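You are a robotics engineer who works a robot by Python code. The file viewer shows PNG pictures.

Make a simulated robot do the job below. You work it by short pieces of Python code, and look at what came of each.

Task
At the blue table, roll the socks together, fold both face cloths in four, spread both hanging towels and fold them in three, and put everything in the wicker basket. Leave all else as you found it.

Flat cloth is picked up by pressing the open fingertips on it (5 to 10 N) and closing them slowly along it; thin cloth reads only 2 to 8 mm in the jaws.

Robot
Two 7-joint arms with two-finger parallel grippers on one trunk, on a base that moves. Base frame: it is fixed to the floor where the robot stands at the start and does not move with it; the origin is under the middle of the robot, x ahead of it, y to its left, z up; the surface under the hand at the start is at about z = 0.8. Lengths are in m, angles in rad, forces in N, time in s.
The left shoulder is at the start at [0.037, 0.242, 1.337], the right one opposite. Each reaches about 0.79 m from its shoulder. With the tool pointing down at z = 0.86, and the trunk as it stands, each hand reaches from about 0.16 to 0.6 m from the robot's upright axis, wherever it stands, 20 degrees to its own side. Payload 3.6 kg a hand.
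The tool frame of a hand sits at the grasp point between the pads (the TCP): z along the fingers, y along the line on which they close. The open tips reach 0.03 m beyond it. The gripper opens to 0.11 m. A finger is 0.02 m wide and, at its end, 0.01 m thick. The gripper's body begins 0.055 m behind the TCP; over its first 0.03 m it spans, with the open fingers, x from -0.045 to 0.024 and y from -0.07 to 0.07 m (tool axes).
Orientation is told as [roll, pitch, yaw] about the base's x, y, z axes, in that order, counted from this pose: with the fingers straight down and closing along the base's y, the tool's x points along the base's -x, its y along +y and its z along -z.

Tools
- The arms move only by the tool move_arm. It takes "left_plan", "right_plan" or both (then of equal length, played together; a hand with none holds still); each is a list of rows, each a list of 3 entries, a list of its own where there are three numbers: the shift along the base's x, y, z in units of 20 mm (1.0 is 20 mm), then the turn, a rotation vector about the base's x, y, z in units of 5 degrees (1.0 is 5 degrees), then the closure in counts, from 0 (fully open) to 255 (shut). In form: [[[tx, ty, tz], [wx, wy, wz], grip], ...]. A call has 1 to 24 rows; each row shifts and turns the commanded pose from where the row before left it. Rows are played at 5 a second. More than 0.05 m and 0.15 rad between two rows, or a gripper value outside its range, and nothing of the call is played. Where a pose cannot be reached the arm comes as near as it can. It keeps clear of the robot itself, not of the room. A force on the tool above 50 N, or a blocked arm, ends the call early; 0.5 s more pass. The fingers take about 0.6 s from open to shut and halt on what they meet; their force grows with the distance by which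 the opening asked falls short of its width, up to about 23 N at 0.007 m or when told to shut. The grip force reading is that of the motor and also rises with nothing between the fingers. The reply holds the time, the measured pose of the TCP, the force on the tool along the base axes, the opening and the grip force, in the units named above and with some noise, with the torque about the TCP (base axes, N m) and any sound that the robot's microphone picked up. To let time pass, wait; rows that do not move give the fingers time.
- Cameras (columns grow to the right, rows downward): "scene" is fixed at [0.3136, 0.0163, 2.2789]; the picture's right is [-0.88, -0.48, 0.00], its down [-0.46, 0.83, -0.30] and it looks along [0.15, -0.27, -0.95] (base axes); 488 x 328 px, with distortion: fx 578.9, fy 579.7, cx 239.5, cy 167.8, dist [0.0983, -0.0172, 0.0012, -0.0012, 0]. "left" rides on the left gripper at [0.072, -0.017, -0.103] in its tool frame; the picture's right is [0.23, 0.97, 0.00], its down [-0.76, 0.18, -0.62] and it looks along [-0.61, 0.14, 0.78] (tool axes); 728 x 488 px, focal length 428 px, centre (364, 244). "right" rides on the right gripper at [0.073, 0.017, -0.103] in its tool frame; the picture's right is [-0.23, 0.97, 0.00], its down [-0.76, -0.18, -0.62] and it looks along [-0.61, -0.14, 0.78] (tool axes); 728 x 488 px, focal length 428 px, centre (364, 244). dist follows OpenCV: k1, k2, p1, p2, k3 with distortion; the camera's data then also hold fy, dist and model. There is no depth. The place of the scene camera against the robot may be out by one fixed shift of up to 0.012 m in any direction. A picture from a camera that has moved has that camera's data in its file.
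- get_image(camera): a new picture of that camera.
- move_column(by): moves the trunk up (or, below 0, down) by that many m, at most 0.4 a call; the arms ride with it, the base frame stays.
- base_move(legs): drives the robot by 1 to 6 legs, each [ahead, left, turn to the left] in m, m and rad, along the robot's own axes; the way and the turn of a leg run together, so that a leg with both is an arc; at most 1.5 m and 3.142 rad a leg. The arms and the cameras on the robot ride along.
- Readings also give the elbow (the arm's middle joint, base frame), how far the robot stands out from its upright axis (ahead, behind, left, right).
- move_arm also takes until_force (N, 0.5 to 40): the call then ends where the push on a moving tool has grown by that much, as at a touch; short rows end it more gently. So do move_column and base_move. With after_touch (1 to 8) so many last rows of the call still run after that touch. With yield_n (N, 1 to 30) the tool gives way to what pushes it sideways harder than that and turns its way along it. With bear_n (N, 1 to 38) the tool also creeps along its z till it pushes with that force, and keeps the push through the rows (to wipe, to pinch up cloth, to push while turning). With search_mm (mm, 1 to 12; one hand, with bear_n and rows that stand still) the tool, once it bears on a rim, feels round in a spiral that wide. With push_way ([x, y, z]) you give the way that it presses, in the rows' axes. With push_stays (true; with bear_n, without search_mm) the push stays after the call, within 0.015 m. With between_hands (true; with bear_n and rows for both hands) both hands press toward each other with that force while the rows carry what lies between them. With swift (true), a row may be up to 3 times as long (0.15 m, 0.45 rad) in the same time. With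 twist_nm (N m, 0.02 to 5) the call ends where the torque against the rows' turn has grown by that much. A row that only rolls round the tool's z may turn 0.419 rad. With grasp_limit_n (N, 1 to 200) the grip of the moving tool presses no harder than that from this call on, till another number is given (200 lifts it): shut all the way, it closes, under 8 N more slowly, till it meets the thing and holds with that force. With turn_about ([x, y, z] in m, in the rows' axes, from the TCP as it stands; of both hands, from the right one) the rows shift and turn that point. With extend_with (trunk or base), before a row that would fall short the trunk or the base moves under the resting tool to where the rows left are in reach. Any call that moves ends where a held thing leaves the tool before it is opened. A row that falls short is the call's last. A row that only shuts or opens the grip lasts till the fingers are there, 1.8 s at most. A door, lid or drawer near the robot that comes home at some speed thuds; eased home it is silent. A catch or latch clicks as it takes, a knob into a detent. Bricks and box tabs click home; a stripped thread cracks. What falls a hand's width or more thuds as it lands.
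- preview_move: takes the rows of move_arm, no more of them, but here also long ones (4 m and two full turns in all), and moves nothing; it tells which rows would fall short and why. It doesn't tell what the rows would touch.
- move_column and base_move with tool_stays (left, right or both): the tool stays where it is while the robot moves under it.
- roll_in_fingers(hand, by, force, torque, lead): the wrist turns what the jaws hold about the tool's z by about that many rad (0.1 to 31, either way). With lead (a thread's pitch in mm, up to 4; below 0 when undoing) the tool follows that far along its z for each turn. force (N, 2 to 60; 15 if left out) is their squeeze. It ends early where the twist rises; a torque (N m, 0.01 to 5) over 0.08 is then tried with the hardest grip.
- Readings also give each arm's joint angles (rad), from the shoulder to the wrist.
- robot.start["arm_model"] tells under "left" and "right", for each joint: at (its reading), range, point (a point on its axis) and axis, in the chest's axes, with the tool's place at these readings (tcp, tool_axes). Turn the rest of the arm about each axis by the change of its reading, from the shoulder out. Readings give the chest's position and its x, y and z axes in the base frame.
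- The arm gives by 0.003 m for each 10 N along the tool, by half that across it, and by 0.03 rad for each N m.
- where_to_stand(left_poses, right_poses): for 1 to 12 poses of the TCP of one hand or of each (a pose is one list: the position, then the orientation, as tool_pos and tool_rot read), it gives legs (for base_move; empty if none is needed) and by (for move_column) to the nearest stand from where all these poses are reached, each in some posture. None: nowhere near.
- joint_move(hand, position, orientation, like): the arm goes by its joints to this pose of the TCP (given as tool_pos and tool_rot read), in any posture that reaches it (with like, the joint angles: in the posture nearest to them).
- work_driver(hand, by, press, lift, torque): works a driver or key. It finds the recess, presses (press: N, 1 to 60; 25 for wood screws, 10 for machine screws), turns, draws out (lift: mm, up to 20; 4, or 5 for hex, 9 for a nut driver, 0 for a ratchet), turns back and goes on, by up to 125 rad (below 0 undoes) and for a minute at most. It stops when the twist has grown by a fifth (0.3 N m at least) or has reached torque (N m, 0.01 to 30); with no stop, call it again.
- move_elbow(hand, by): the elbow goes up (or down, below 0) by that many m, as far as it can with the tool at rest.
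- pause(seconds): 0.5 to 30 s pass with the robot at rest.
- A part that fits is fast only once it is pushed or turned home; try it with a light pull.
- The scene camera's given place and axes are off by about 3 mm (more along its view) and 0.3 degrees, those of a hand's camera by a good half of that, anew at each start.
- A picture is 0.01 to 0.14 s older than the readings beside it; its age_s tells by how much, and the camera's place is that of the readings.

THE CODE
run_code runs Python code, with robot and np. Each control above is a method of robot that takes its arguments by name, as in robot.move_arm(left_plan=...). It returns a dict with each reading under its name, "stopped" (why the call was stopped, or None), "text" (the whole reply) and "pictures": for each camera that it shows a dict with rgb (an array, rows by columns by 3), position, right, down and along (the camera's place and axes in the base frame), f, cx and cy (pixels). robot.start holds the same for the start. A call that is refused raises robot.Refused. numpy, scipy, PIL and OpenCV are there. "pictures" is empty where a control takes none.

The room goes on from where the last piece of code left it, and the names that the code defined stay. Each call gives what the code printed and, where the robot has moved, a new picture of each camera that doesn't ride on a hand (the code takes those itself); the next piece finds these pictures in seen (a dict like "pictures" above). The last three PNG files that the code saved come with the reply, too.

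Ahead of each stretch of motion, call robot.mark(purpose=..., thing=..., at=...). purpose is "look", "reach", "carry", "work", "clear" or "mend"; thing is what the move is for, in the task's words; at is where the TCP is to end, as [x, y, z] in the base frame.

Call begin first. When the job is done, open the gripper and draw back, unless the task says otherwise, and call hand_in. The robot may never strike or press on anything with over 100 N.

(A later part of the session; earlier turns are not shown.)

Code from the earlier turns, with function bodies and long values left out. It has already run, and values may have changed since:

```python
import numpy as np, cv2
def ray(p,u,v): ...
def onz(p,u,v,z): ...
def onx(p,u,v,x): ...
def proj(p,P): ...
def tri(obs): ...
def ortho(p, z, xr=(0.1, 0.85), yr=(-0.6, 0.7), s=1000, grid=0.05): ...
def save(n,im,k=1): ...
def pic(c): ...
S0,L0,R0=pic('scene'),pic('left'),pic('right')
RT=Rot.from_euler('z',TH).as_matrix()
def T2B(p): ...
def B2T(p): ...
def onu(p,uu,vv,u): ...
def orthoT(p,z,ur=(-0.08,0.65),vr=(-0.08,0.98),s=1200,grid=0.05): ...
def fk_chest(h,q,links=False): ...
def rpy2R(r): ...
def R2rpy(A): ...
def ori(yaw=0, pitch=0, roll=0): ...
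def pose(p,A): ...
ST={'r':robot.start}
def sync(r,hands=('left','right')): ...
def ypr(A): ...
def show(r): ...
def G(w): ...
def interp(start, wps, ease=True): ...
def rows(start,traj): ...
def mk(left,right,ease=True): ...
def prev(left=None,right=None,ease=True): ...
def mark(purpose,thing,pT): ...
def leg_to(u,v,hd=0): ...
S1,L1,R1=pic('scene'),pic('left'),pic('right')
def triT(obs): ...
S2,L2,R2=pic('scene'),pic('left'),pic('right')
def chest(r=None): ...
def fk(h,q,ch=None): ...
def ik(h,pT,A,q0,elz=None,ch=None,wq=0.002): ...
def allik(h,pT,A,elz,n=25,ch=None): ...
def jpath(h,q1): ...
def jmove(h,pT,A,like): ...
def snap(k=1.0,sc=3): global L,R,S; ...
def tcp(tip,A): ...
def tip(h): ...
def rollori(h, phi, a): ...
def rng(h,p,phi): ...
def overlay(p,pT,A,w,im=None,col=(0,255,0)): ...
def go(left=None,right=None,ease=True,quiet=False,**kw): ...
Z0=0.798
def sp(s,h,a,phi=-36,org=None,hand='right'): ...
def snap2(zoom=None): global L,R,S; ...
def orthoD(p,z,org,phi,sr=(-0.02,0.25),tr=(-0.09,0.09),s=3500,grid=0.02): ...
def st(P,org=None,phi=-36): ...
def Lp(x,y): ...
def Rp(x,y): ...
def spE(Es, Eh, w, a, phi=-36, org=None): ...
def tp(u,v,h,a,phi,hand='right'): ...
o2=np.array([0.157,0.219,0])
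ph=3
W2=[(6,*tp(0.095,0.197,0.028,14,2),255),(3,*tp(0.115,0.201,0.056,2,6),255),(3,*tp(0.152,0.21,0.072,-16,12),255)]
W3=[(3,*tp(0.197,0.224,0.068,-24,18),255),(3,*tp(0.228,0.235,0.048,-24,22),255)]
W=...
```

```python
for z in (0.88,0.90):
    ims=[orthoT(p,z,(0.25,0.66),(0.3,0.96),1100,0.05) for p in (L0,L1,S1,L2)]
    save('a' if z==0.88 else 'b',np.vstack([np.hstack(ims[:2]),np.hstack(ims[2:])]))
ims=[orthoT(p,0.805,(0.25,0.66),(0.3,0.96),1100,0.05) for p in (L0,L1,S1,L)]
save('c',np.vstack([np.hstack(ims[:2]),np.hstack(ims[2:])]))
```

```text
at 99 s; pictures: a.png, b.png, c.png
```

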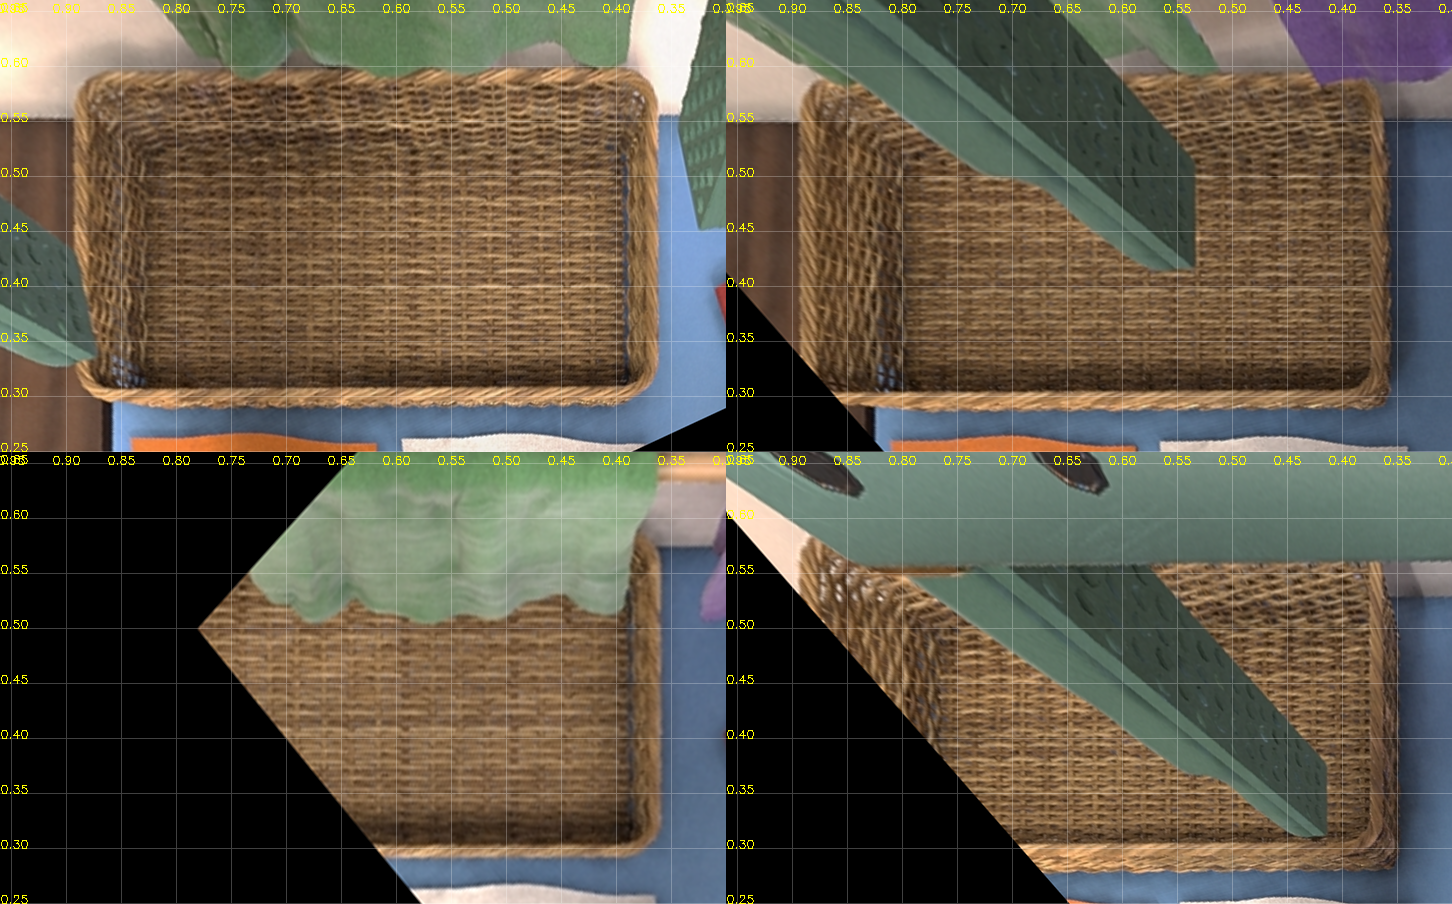

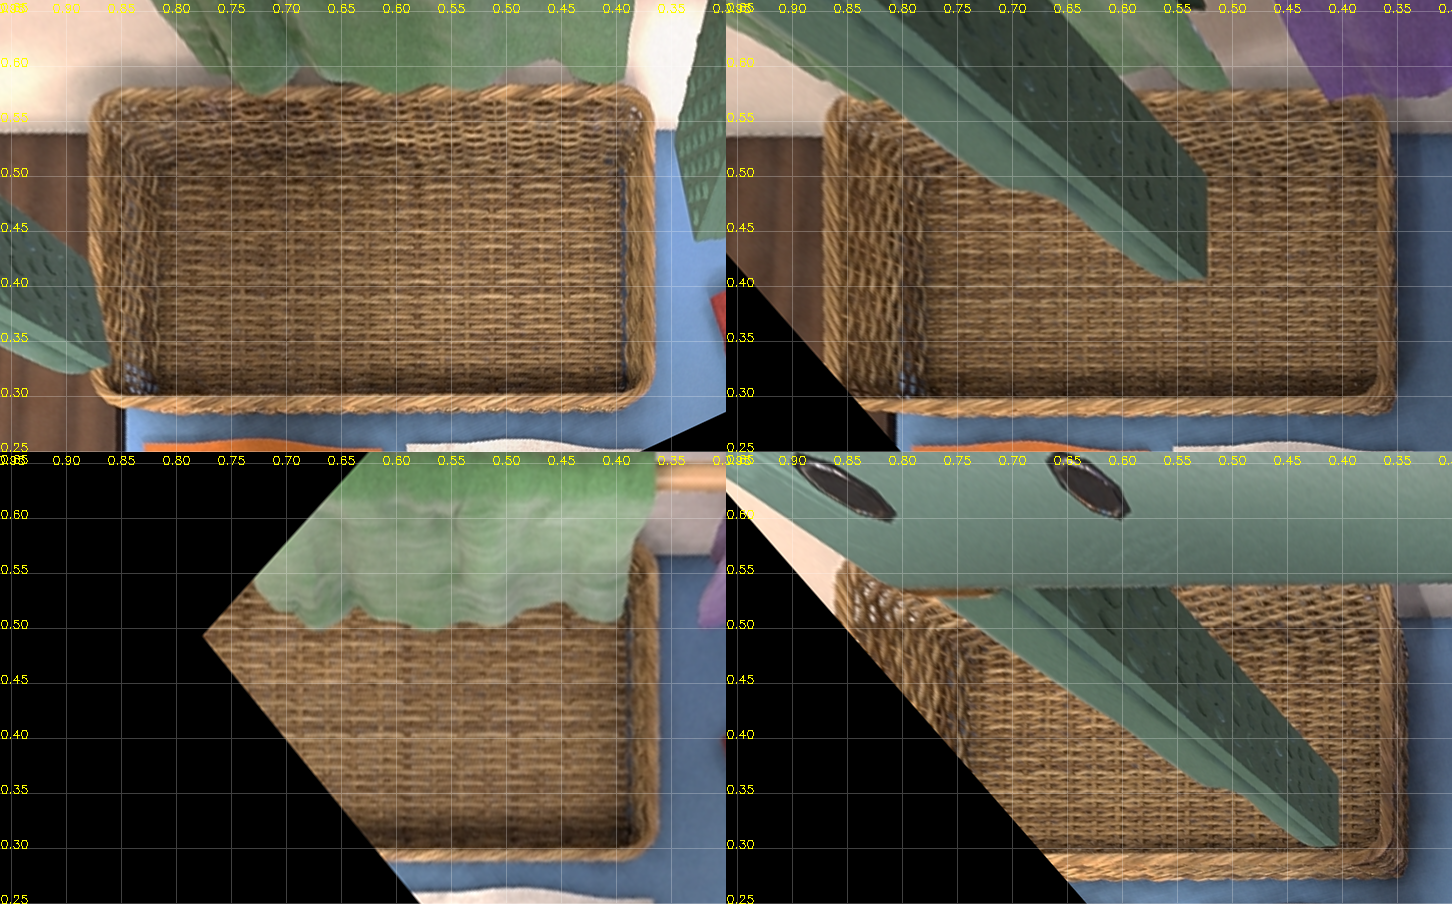

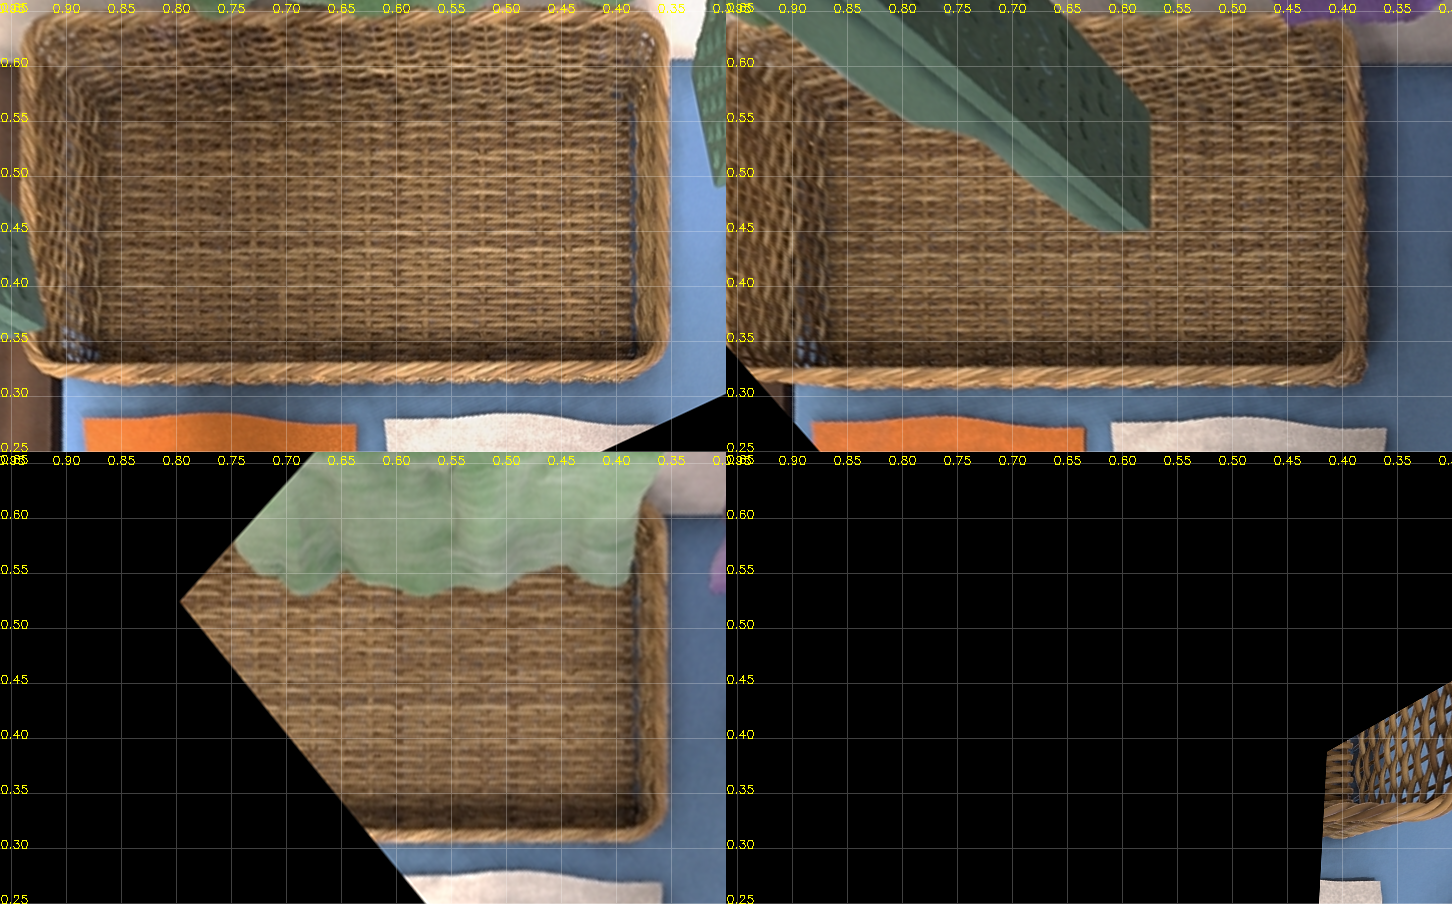

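```python
pg,Ag=tp(0.201,0.257,0.004,0,28)
im=overlay(R,pg,Ag,0.11); im=overlay(R,pg+[0,0,0.02],Ag,0.11,im,(255,255,0))
save('a',im[::-1,::-1].copy(),1.6)
im=overlay(L,pg,Ag,0.11); save('b',im[::-1,::-1][150:450,130:600].copy(),2.5)
```

```text
at 99 s; pictures: a.png, b.png
```

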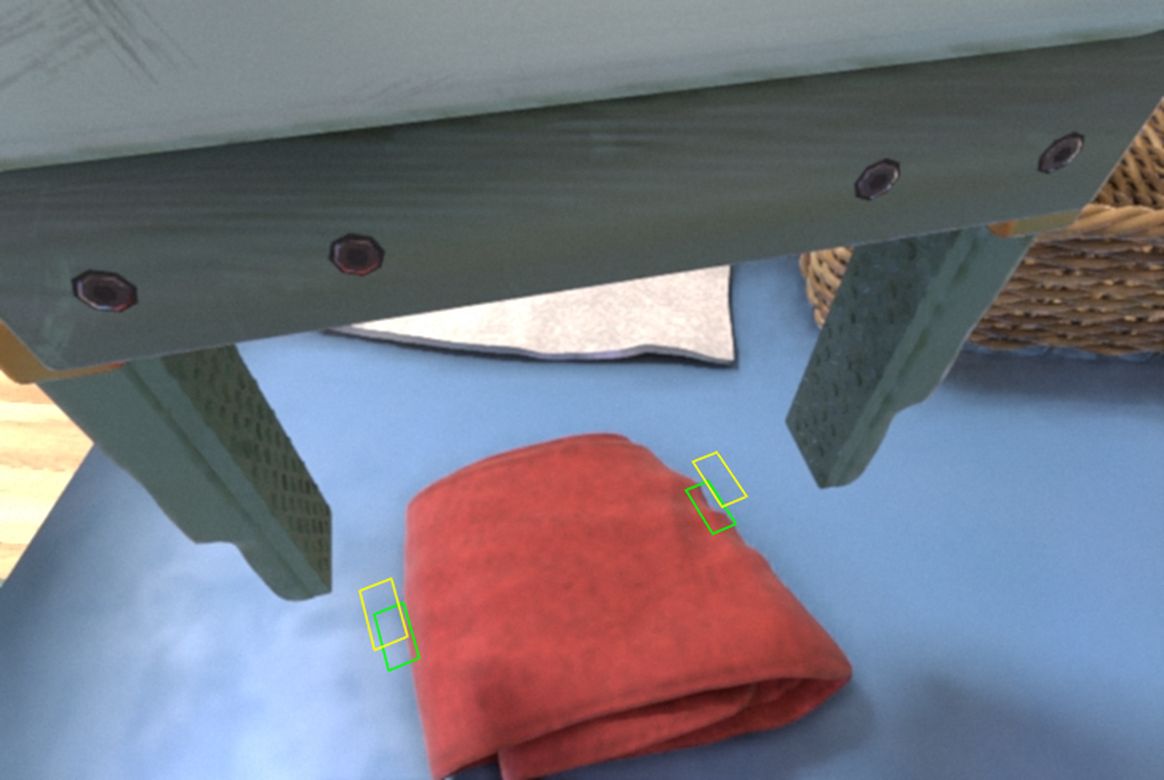

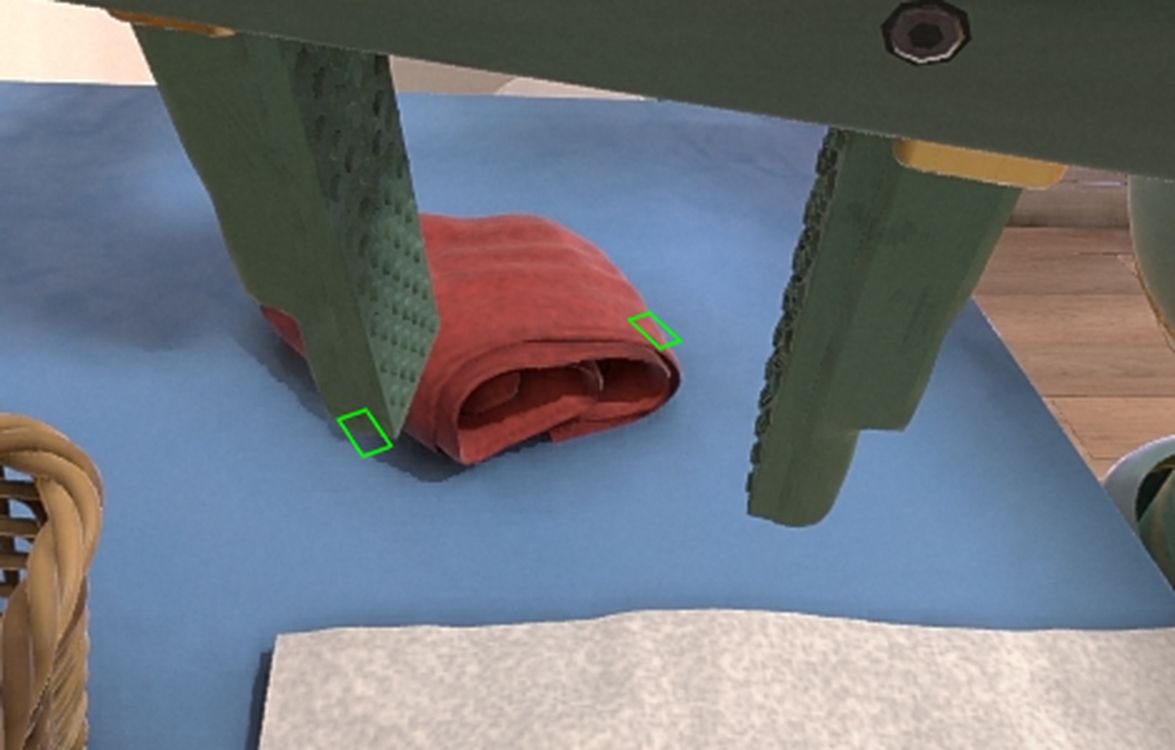

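```python
pg,Ag=tp(0.2005,0.2565,0.004,0,28)
W=[(3,pg+[0,0,0.06],Ag,0),(4,pg,Ag,0),(6,None,None,G(0.052))]
mark('reach','socks',pg)
r=go(right=W)
snap2()
```

```text
t 103.8 stopped: None
l T [0.2098 0.4499 0.9776] ypr [-107.8   20.     0. ] F [0.1 0.1 0.2] w 0.047 gf 0.1 q [ 1.54  1.04 -1.12  1.86  2.52 -2.05 -0.35] el [0.01 0.69 1.08]
r T [0.2012 0.2564 0.8309] ypr [118.3  -0.1  -0.3] F [-0.1 -0.3  0.5] w 0.0507 gf 0.3 q [ 1.4  -0.   -1.4   1.45  1.86 -2.08  0.03] el [ 0.12 -0.02  1.  ]
base T [-0.2637  0.1921] -0.2 chest [-0.1867  0.1915  1.1182] -0.216 out [0.55, 0.29, 0.57, 0.3]
at 104 s; pictures: scene, a.png, b.png, c.png
```

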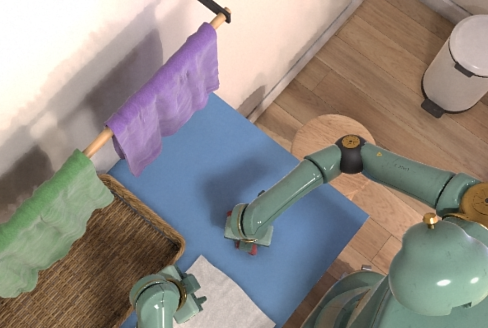

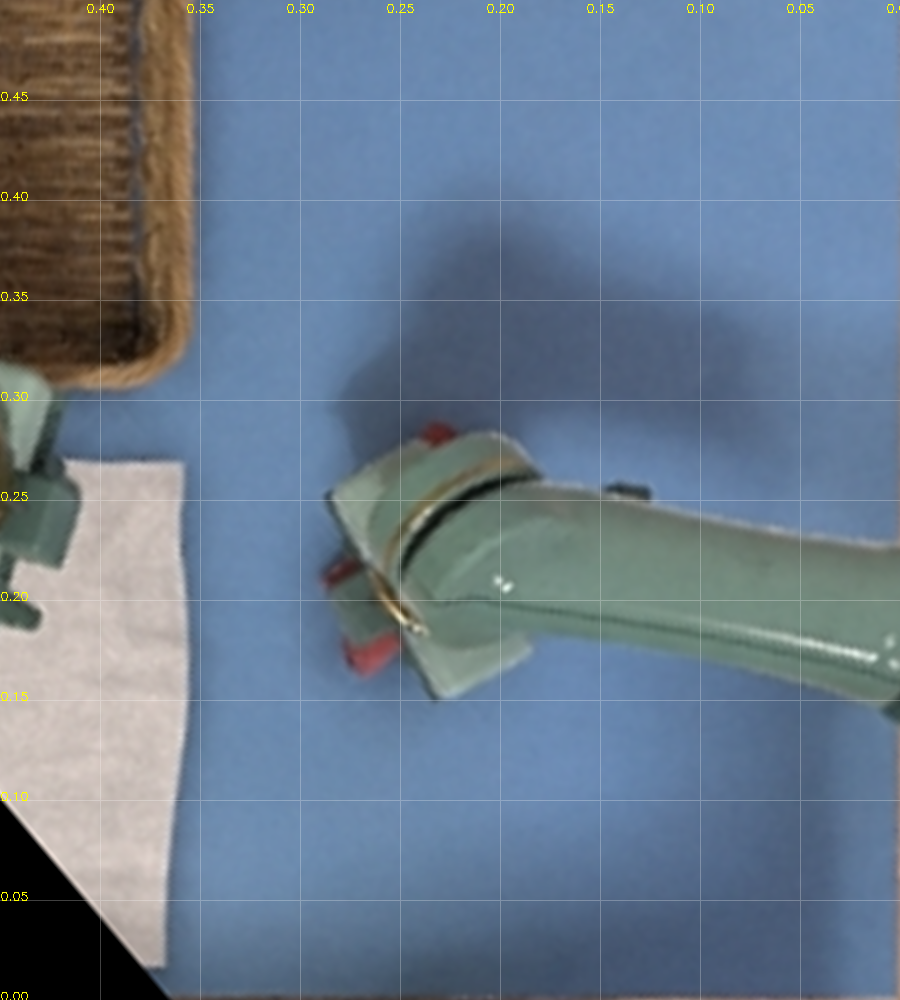

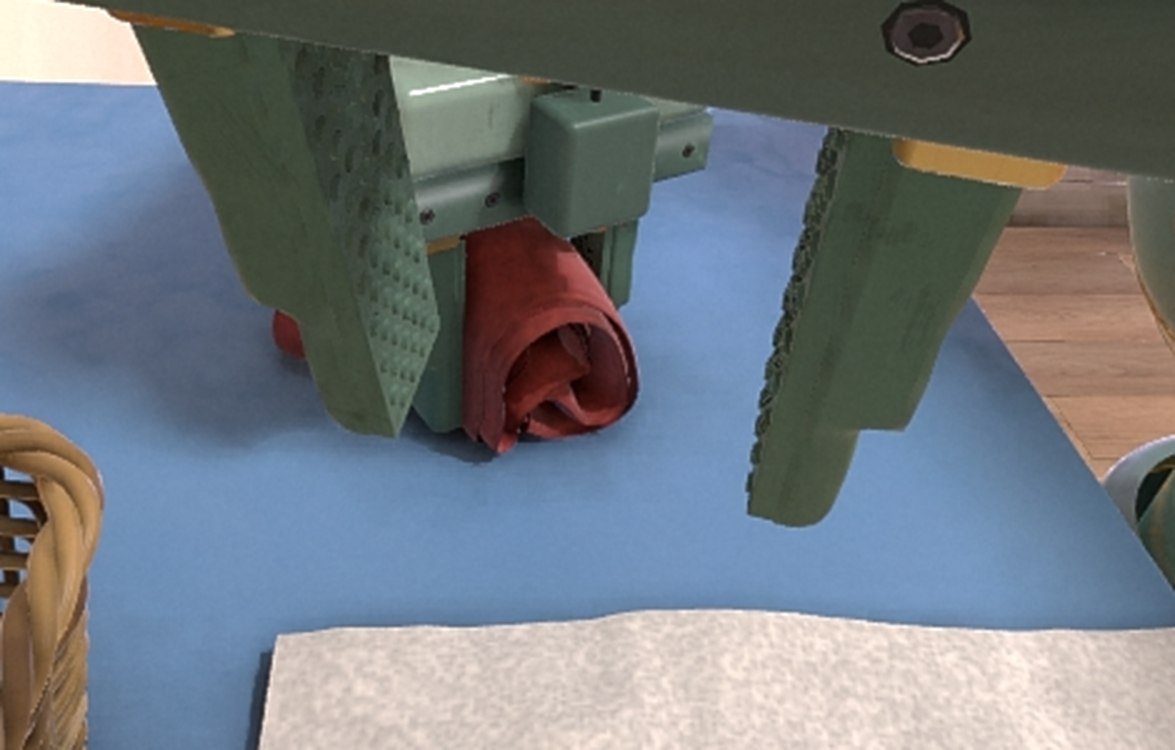

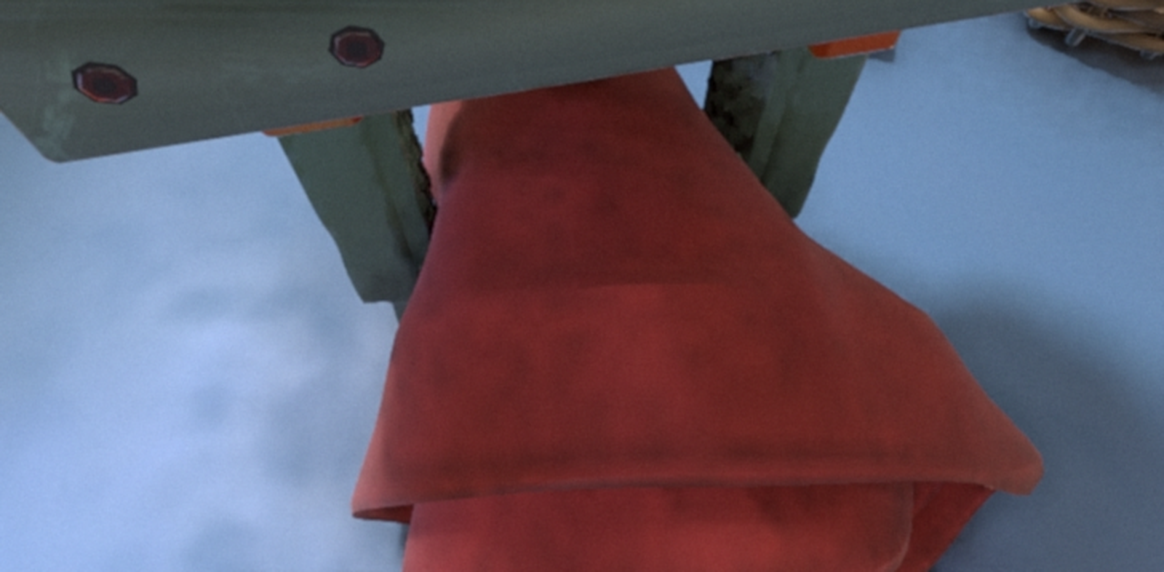

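```python
def camfrom(h,pT,y):
    A=ori(*y); P=T2B(pT); ref={'left':L,'right':R}[h]; r=ST['r']; A0=rpy2R(r[h+'_tool_rot']); P0=np.array(r[h+'_tool_pos'])
    M=A@A0.T; return dict(position=P+M@(ref['position']-P0),right=M@ref['right'],down=M@ref['down'],along=M@ref['along'],f=ref['f'],cx=ref['cx'],cy=ref['cy'])
c1=camfrom('right',[0.2322,0.1993,0.8399],[54.2,0.1,51.7]); c2=camfrom('right',[0.1814,0.2299,0.8359],[54.3,0.4,47.8])
o1=(c1,727-125/1.6,487-(130+338/1.6)); o2_=(c2,885/1.3,216/1.3)
print(triT([o1,o2_]),B2T(onz(*o1,0.8)),B2T(onz(*o2_,0.8)))
def onv(p,uu,vv,v):
    o,d=ray(p,uu,vv); o=B2T(o); d=d@RT; return o+d*(v-o[1])/d[1]
for v in (1.2,1.4,1.6): print(v,onv(*o1,v),onv(c1,727-10/1.6,487-(130+325/1.6),v))
print('yellow',B2T(onz(L0,705,97,0.8)),'red',B2T(onz(L0,680,10,0.8)))
```

```text
(array([-0.236 ,  1.1115,  0.7896]), array([0.0044, 0.0044])) [-0.1813  0.9973  0.8   ] [-0.2155  1.0638  0.8   ]
1.2 [-0.2779  1.2     0.7736] [-0.2754  1.2     0.9079]
1.4 [-0.3732  1.4     0.7475] [-0.3702  1.4     0.9063]
1.6 [-0.4685  1.6     0.7214] [-0.4651  1.6     0.9046]
yellow [0.0944 1.106  0.8   ] red [0.016  0.9525 0.8   ]
at 104 s; pictures: none, as the robot has not moved
```

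```python
for px in ((812,335),(850,230),(890,120),(935,0)): print('edge',B2T(onz(c2,px[0]/1.3,px[1]/1.3,0.8)))
cr=lambda x,y:(727-x/1.6,487-(130+y/1.6))
for px in ((190,215),(160,330),(130,440),(95,560)): print('edge1',B2T(onz(c1,*cr(*px),0.8)))
c3=camfrom('right',[0.1438,0.2142,0.8872],[74.1,-0.1,14.9])
for px in ((165,430),(135,212),(180,370),(0,280)): print('leg',[B2T(onz(c3,*cr(*px),z)).round(2) for z in (0,0.3,0.6)])
c4=camfrom('right',[0.1597,0.1925,0.8923],[92.4,0.1,17.6])
for px in ((250,245),(110,160),(258,175),(210,145),(30,180)): print('leg4',[B2T(onz(c4,*cr(*px),z)).round(2) for z in (0,0.3,0.6)])
```

```text
edge [0.0235 0.8857 0.8   ]
edge [-0.0995  0.8512  0.8   ]
edge [-0.2203  0.8185  0.8   ]
edge [-0.3489  0.792   0.8   ]
edge1 [0.026  0.8499 0.8   ]
edge1 [-0.0759  0.8004  0.8   ]
edge1 [-0.1683  0.763   0.8   ]
edge1 [-0.2694  0.7346  0.8   ]
leg [array([-0.57,  0.91,  0.  ]), array([-0.36,  0.68,  0.3 ]), array([-0.14,  0.45,  0.6 ])]
leg [array([-0.58,  1.47,  0.  ]), array([-0.36,  1.07,  0.3 ]), array([-0.15,  0.67,  0.6 ])]
leg [array([-0.53,  1.01,  0.  ]), array([-0.33,  0.75,  0.3 ]), array([-0.13,  0.49,  0.6 ])]
leg [array([-0.9 ,  1.51,  0.  ]), array([-0.58,  1.09,  0.3 ]), array([-0.27,  0.68,  0.6 ])]
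leg4 [array([-0.7 ,  1.01,  0.  ]), array([-0.43,  0.74,  0.3 ]), array([-0.17,  0.47,  0.6 ])]
leg4 [array([-1.16,  1.45,  0.  ]), array([-0.76,  1.05,  0.3 ]), array([-0.35,  0.65,  0.6 ])]
leg4 [array([-0.7,  1.2, -0. ]), array([-0.43,  0.88,  0.3 ]), array([-0.17,  0.55,  0.6 ])]
leg4 [array([-0.85,  1.36, -0.  ]), array([-0.54,  0.99,  0.3 ]), array([-0.23,  0.61,  0.6 ])]
leg4 [array([-1.42,  1.49,  0.  ]), array([-0.94,  1.08,  0.3 ]), array([-0.46,  0.66,  0.6 ])]
at 104 s; pictures: none, as the robot has not moved
```

```python
W=[(3,None,None,G(0.028)),(4,*tp(0.2,0.25,0.06,0,20),None),(12,tcp([0.25,0.09,0.935],ori(30,5)),ori(30,5),None)]
_=prev(right=W)
mark('carry','socks',[0.40,0.45,0.845])
r=go(right=W)
snap(1.2,2)
```

```text
right rows 19 max step 0.022 0.117
(every 1) every row is in reach
t 108.6 stopped: None
l T [0.2098 0.45   0.9775] ypr [-107.8   20.     0. ] F [-0.   0.2  0.2] w 0.047 gf 0.1 q [ 1.54  1.04 -1.12  1.86  2.51 -2.05 -0.35] el [0.01 0.69 1.08]
r T [0.2483 0.0893 0.9641] ypr [30.2  4.7 -0.5] F [-0.4 -0.1  0. ] w 0.0274 gf 1.0 q [ 1.83  0.52 -1.51  1.77  2.2  -1.94  1.35] el [ 0.12 -0.18  1.13]
base T [-0.2637  0.1921] -0.2 chest [-0.1872  0.1917  1.1192] -0.215 out [0.56, 0.29, 0.57, 0.43]
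at 109 s; pictures: scene, a.png, b.png, c.png
```

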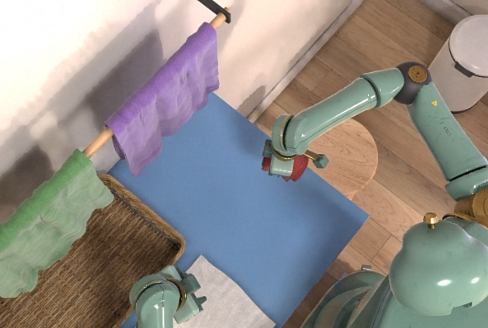

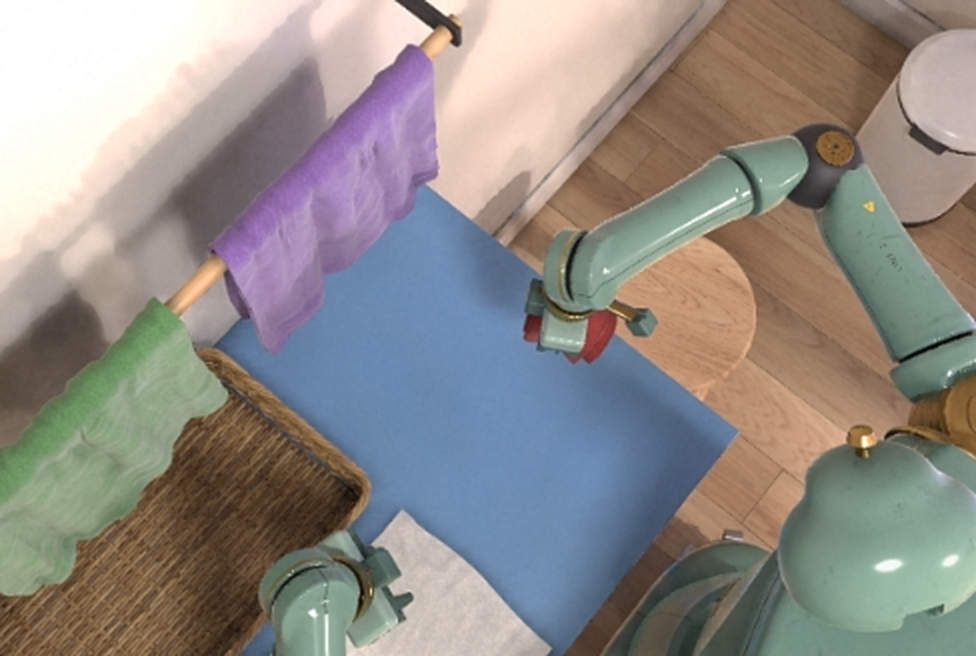

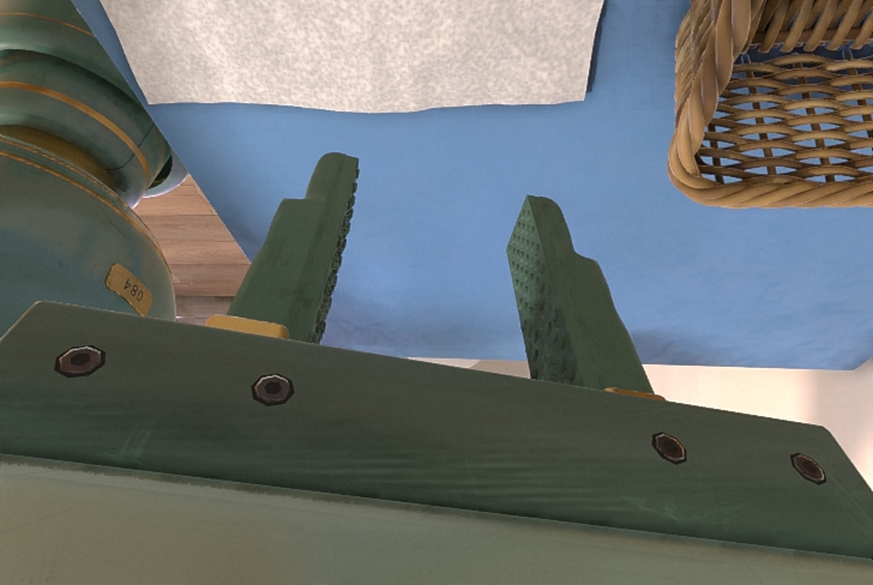

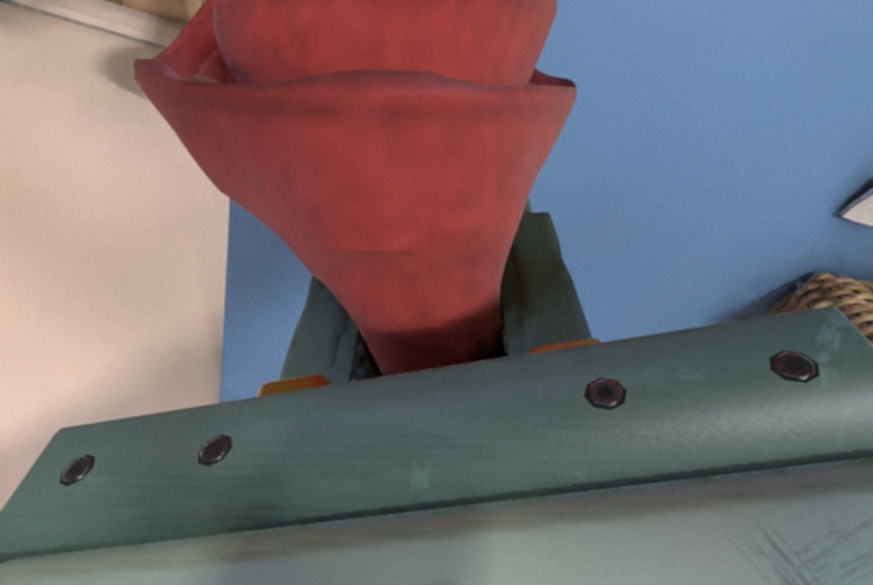

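```python
def base_to(u,v,**kw):
    r=robot.base_move(legs=[leg_to(u,v)],**kw); sync(r); show(r)
    print([l for l in r['text'].split('\n') if not any(l.startswith(k) for k in ('time_s','left','right','trunk travel','robot x','stands out','chest'))]); return r
r=base_to(-0.266,0.565)
snap(1.2,2)
```

```text
t 122.1 stopped: None
l T [0.2056 0.8249 0.9779] ypr [-107.4   20.    -0. ] F [0.3 0.4 0. ] w 0.047 gf 0.1 q [ 1.54  1.04 -1.12  1.86  2.51 -2.05 -0.35] el [0.01 1.06 1.08]
r T [0.2466 0.4642 0.9638] ypr [30.8  4.7 -0.5] F [-0.2 -0.2 -0.3] w 0.0274 gf 2.2 q [ 1.83  0.52 -1.51  1.77  2.2  -1.94  1.35] el [0.12 0.19 1.13]
base T [-0.2665  0.5646] -0.1 chest [-0.1898  0.5642  1.119 ] -0.215 out [0.56, 0.29, 0.57, 0.43]
[]
at 122 s; pictures: scene, a.png, b.png, c.png
```

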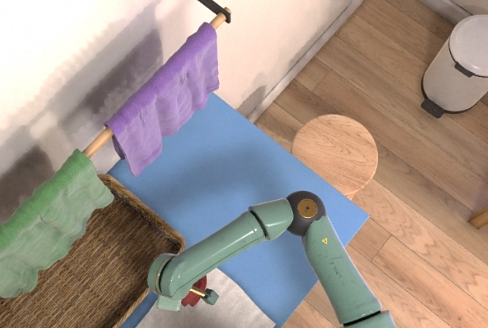

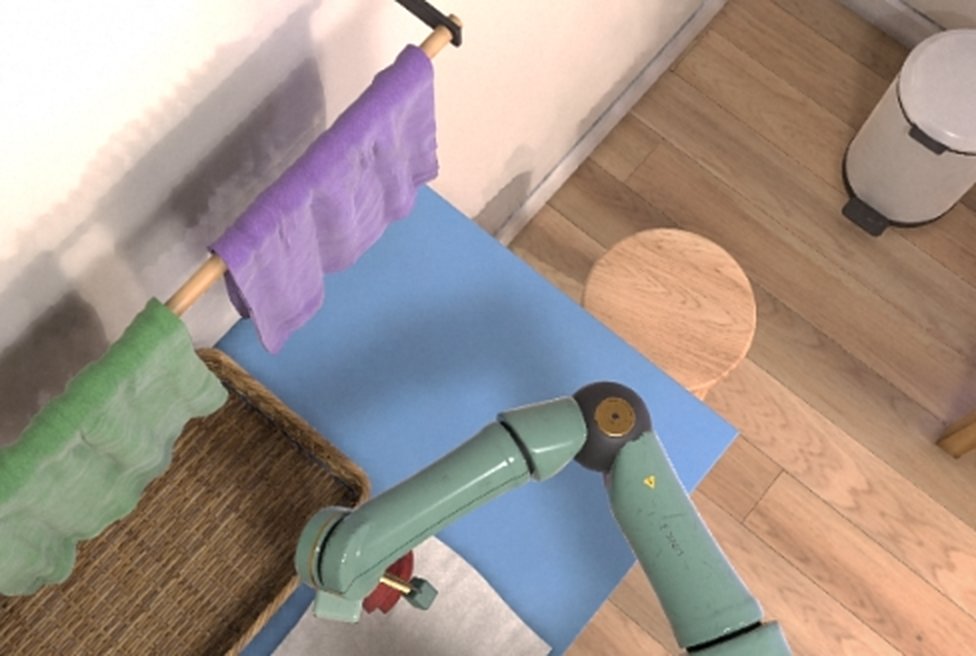

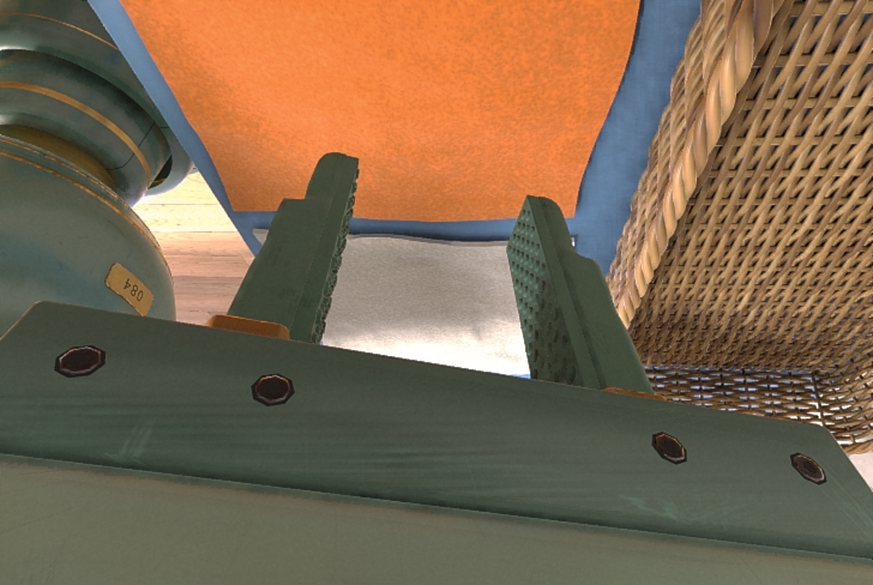

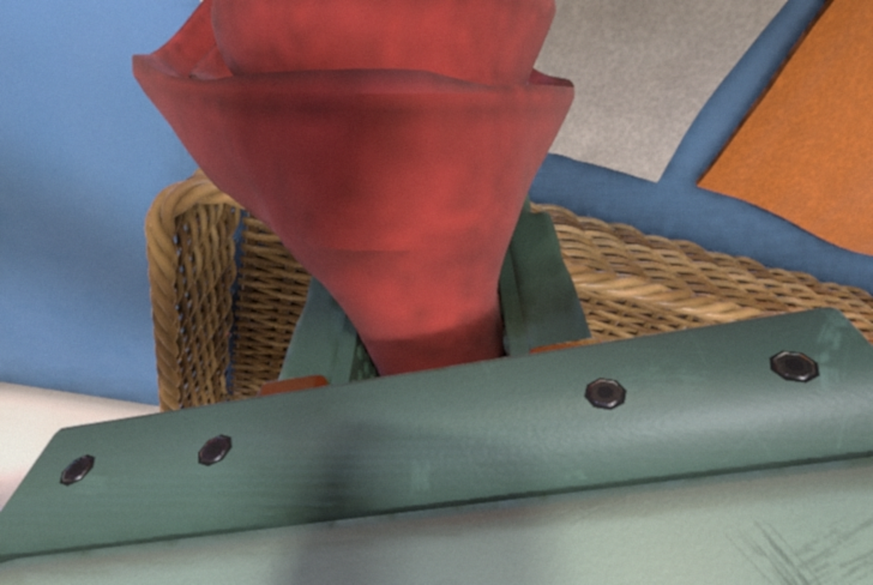

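```python
save('o1',orthoT(L,0.80,(-0.03,0.33),(0.33,0.93),2000))
L3=L
Ap=ori(0,10)
Rw=[(7,tcp([0.385,0.452,0.925],Ap),Ap,None),(6,tcp([0.402,0.449,0.826],Ap),Ap,None)]
Lw=[(13,tcp([0.04,0.595,0.875],rollori('left',0,0)),rollori('left',0,0),G(0.03))]
_=prev(Lw,Rw)
r=go(Lw,Rw,quiet=True)
r=go(right=[(3,tcp([0.402,0.449,0.812],Ap),Ap,None)],ease=False,until_force=3)
snap(1.2,3)
```

```text
left rows 13 max step 0.034 0.036
right rows 13 max step 0.027 0.078
(every 1) every row is in reach
t 126.2 stopped: None
l T [0.04   0.5954 0.9045] ypr [-90.2   0.2   0.1] F [-0.1 -0.   0. ] w 0.0311 gf 0.0 q [ 1.73  0.29 -1.6   2.3   2.11 -1.91  1.05] el [0.13 0.87 1.1 ]
r T [0.3971 0.4493 0.8418] ypr [ 0.2  9.8 -0.1] F [-0.6 -0.1  1.7] w 0.0274 gf 1.6 q [ 1.61  0.25 -1.53  0.99  1.79 -1.61  1.24] el [0.14 0.28 1.06]
base T [-0.2665  0.5646] -0.1 chest [-0.19    0.5645  1.1195] -0.215 out [0.7, 0.29, 0.37, 0.36]
at 126 s; pictures: scene, a.png, b.png, c.png
```

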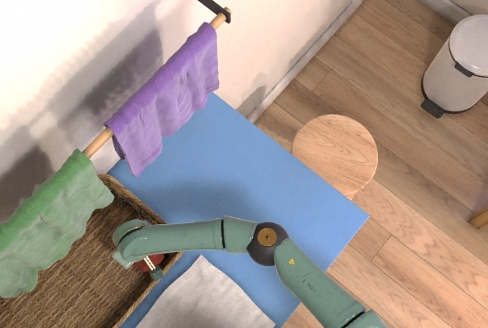

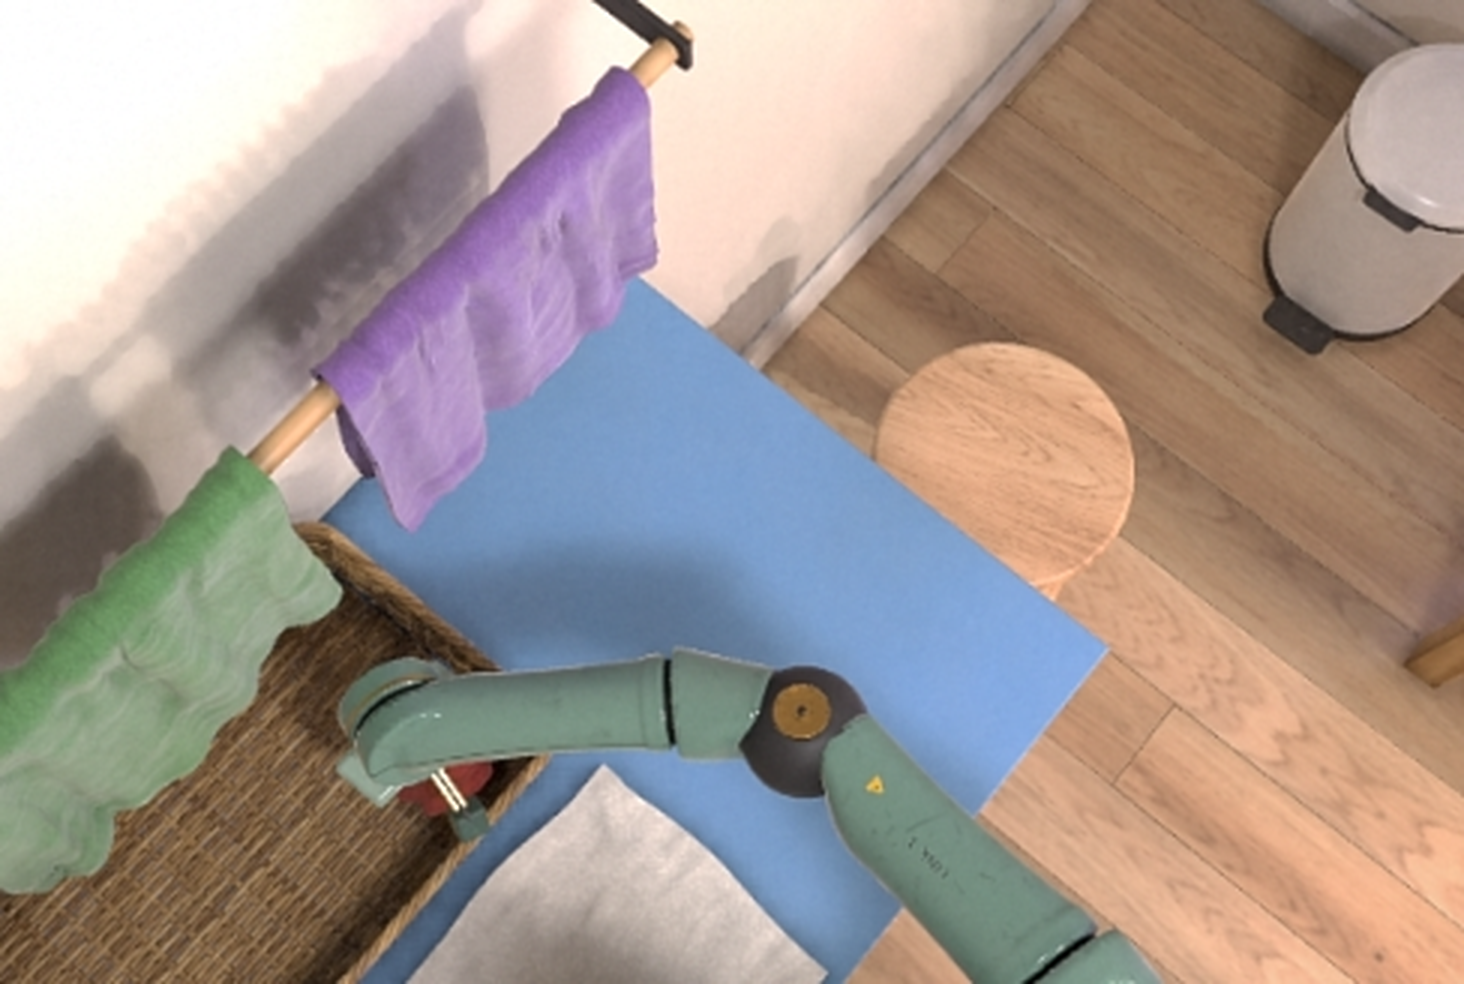

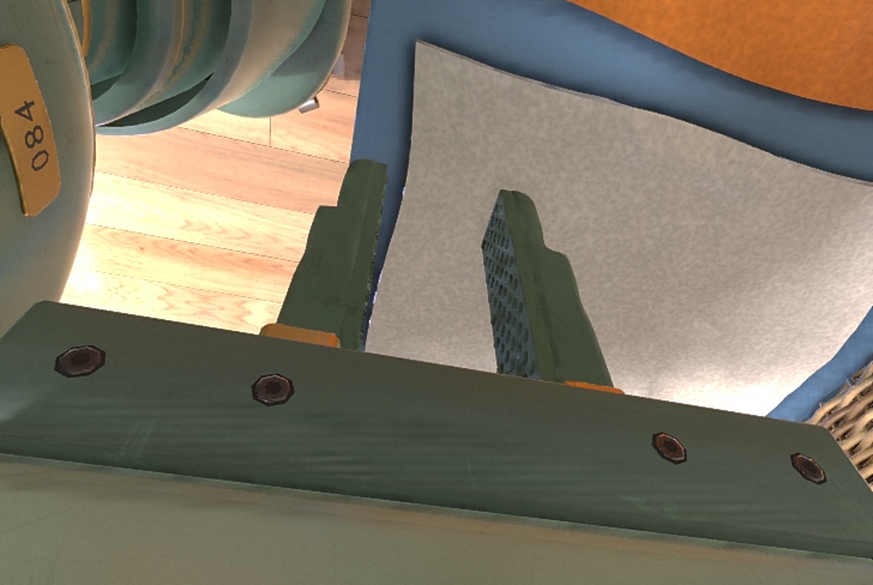

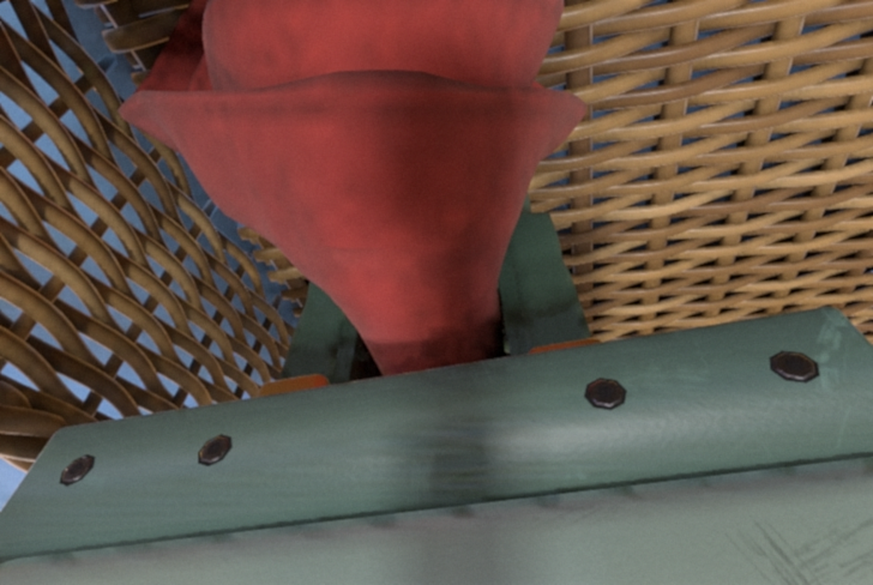

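```python
mark('clear','socks',tcp([0.375,0.455,0.93],Ap))
r=go(right=[(6,tcp([0.402,0.453,0.813],Ap),Ap,G(0.084)),(6,tcp([0.375,0.455,0.93],Ap),Ap,G(0.09))])
snap(1.4,3)
```

```text
t 144.2 stopped: None
l T [0.0401 0.5954 0.9044] ypr [-90.2   0.2   0.1] F [0. 0. 0.] w 0.0311 gf 0.0 q [ 1.73  0.29 -1.6   2.3   2.11 -1.91  1.05] el [0.13 0.87 1.1 ]
r T [0.3701 0.4554 0.9588] ypr [0.  9.8 0.1] F [-0.1  0.3  0.5] w 0.0904 gf 0.0 q [ 1.81  0.33 -1.51  1.22  2.03 -1.86  1.48] el [0.13 0.25 1.12]
base T [-0.2665  0.5646] -0.1 chest [-0.1898  0.5645  1.1195] -0.215 out [0.67, 0.29, 0.37, 0.39]
at 144 s; pictures: scene, a.png, b.png, c.png
```

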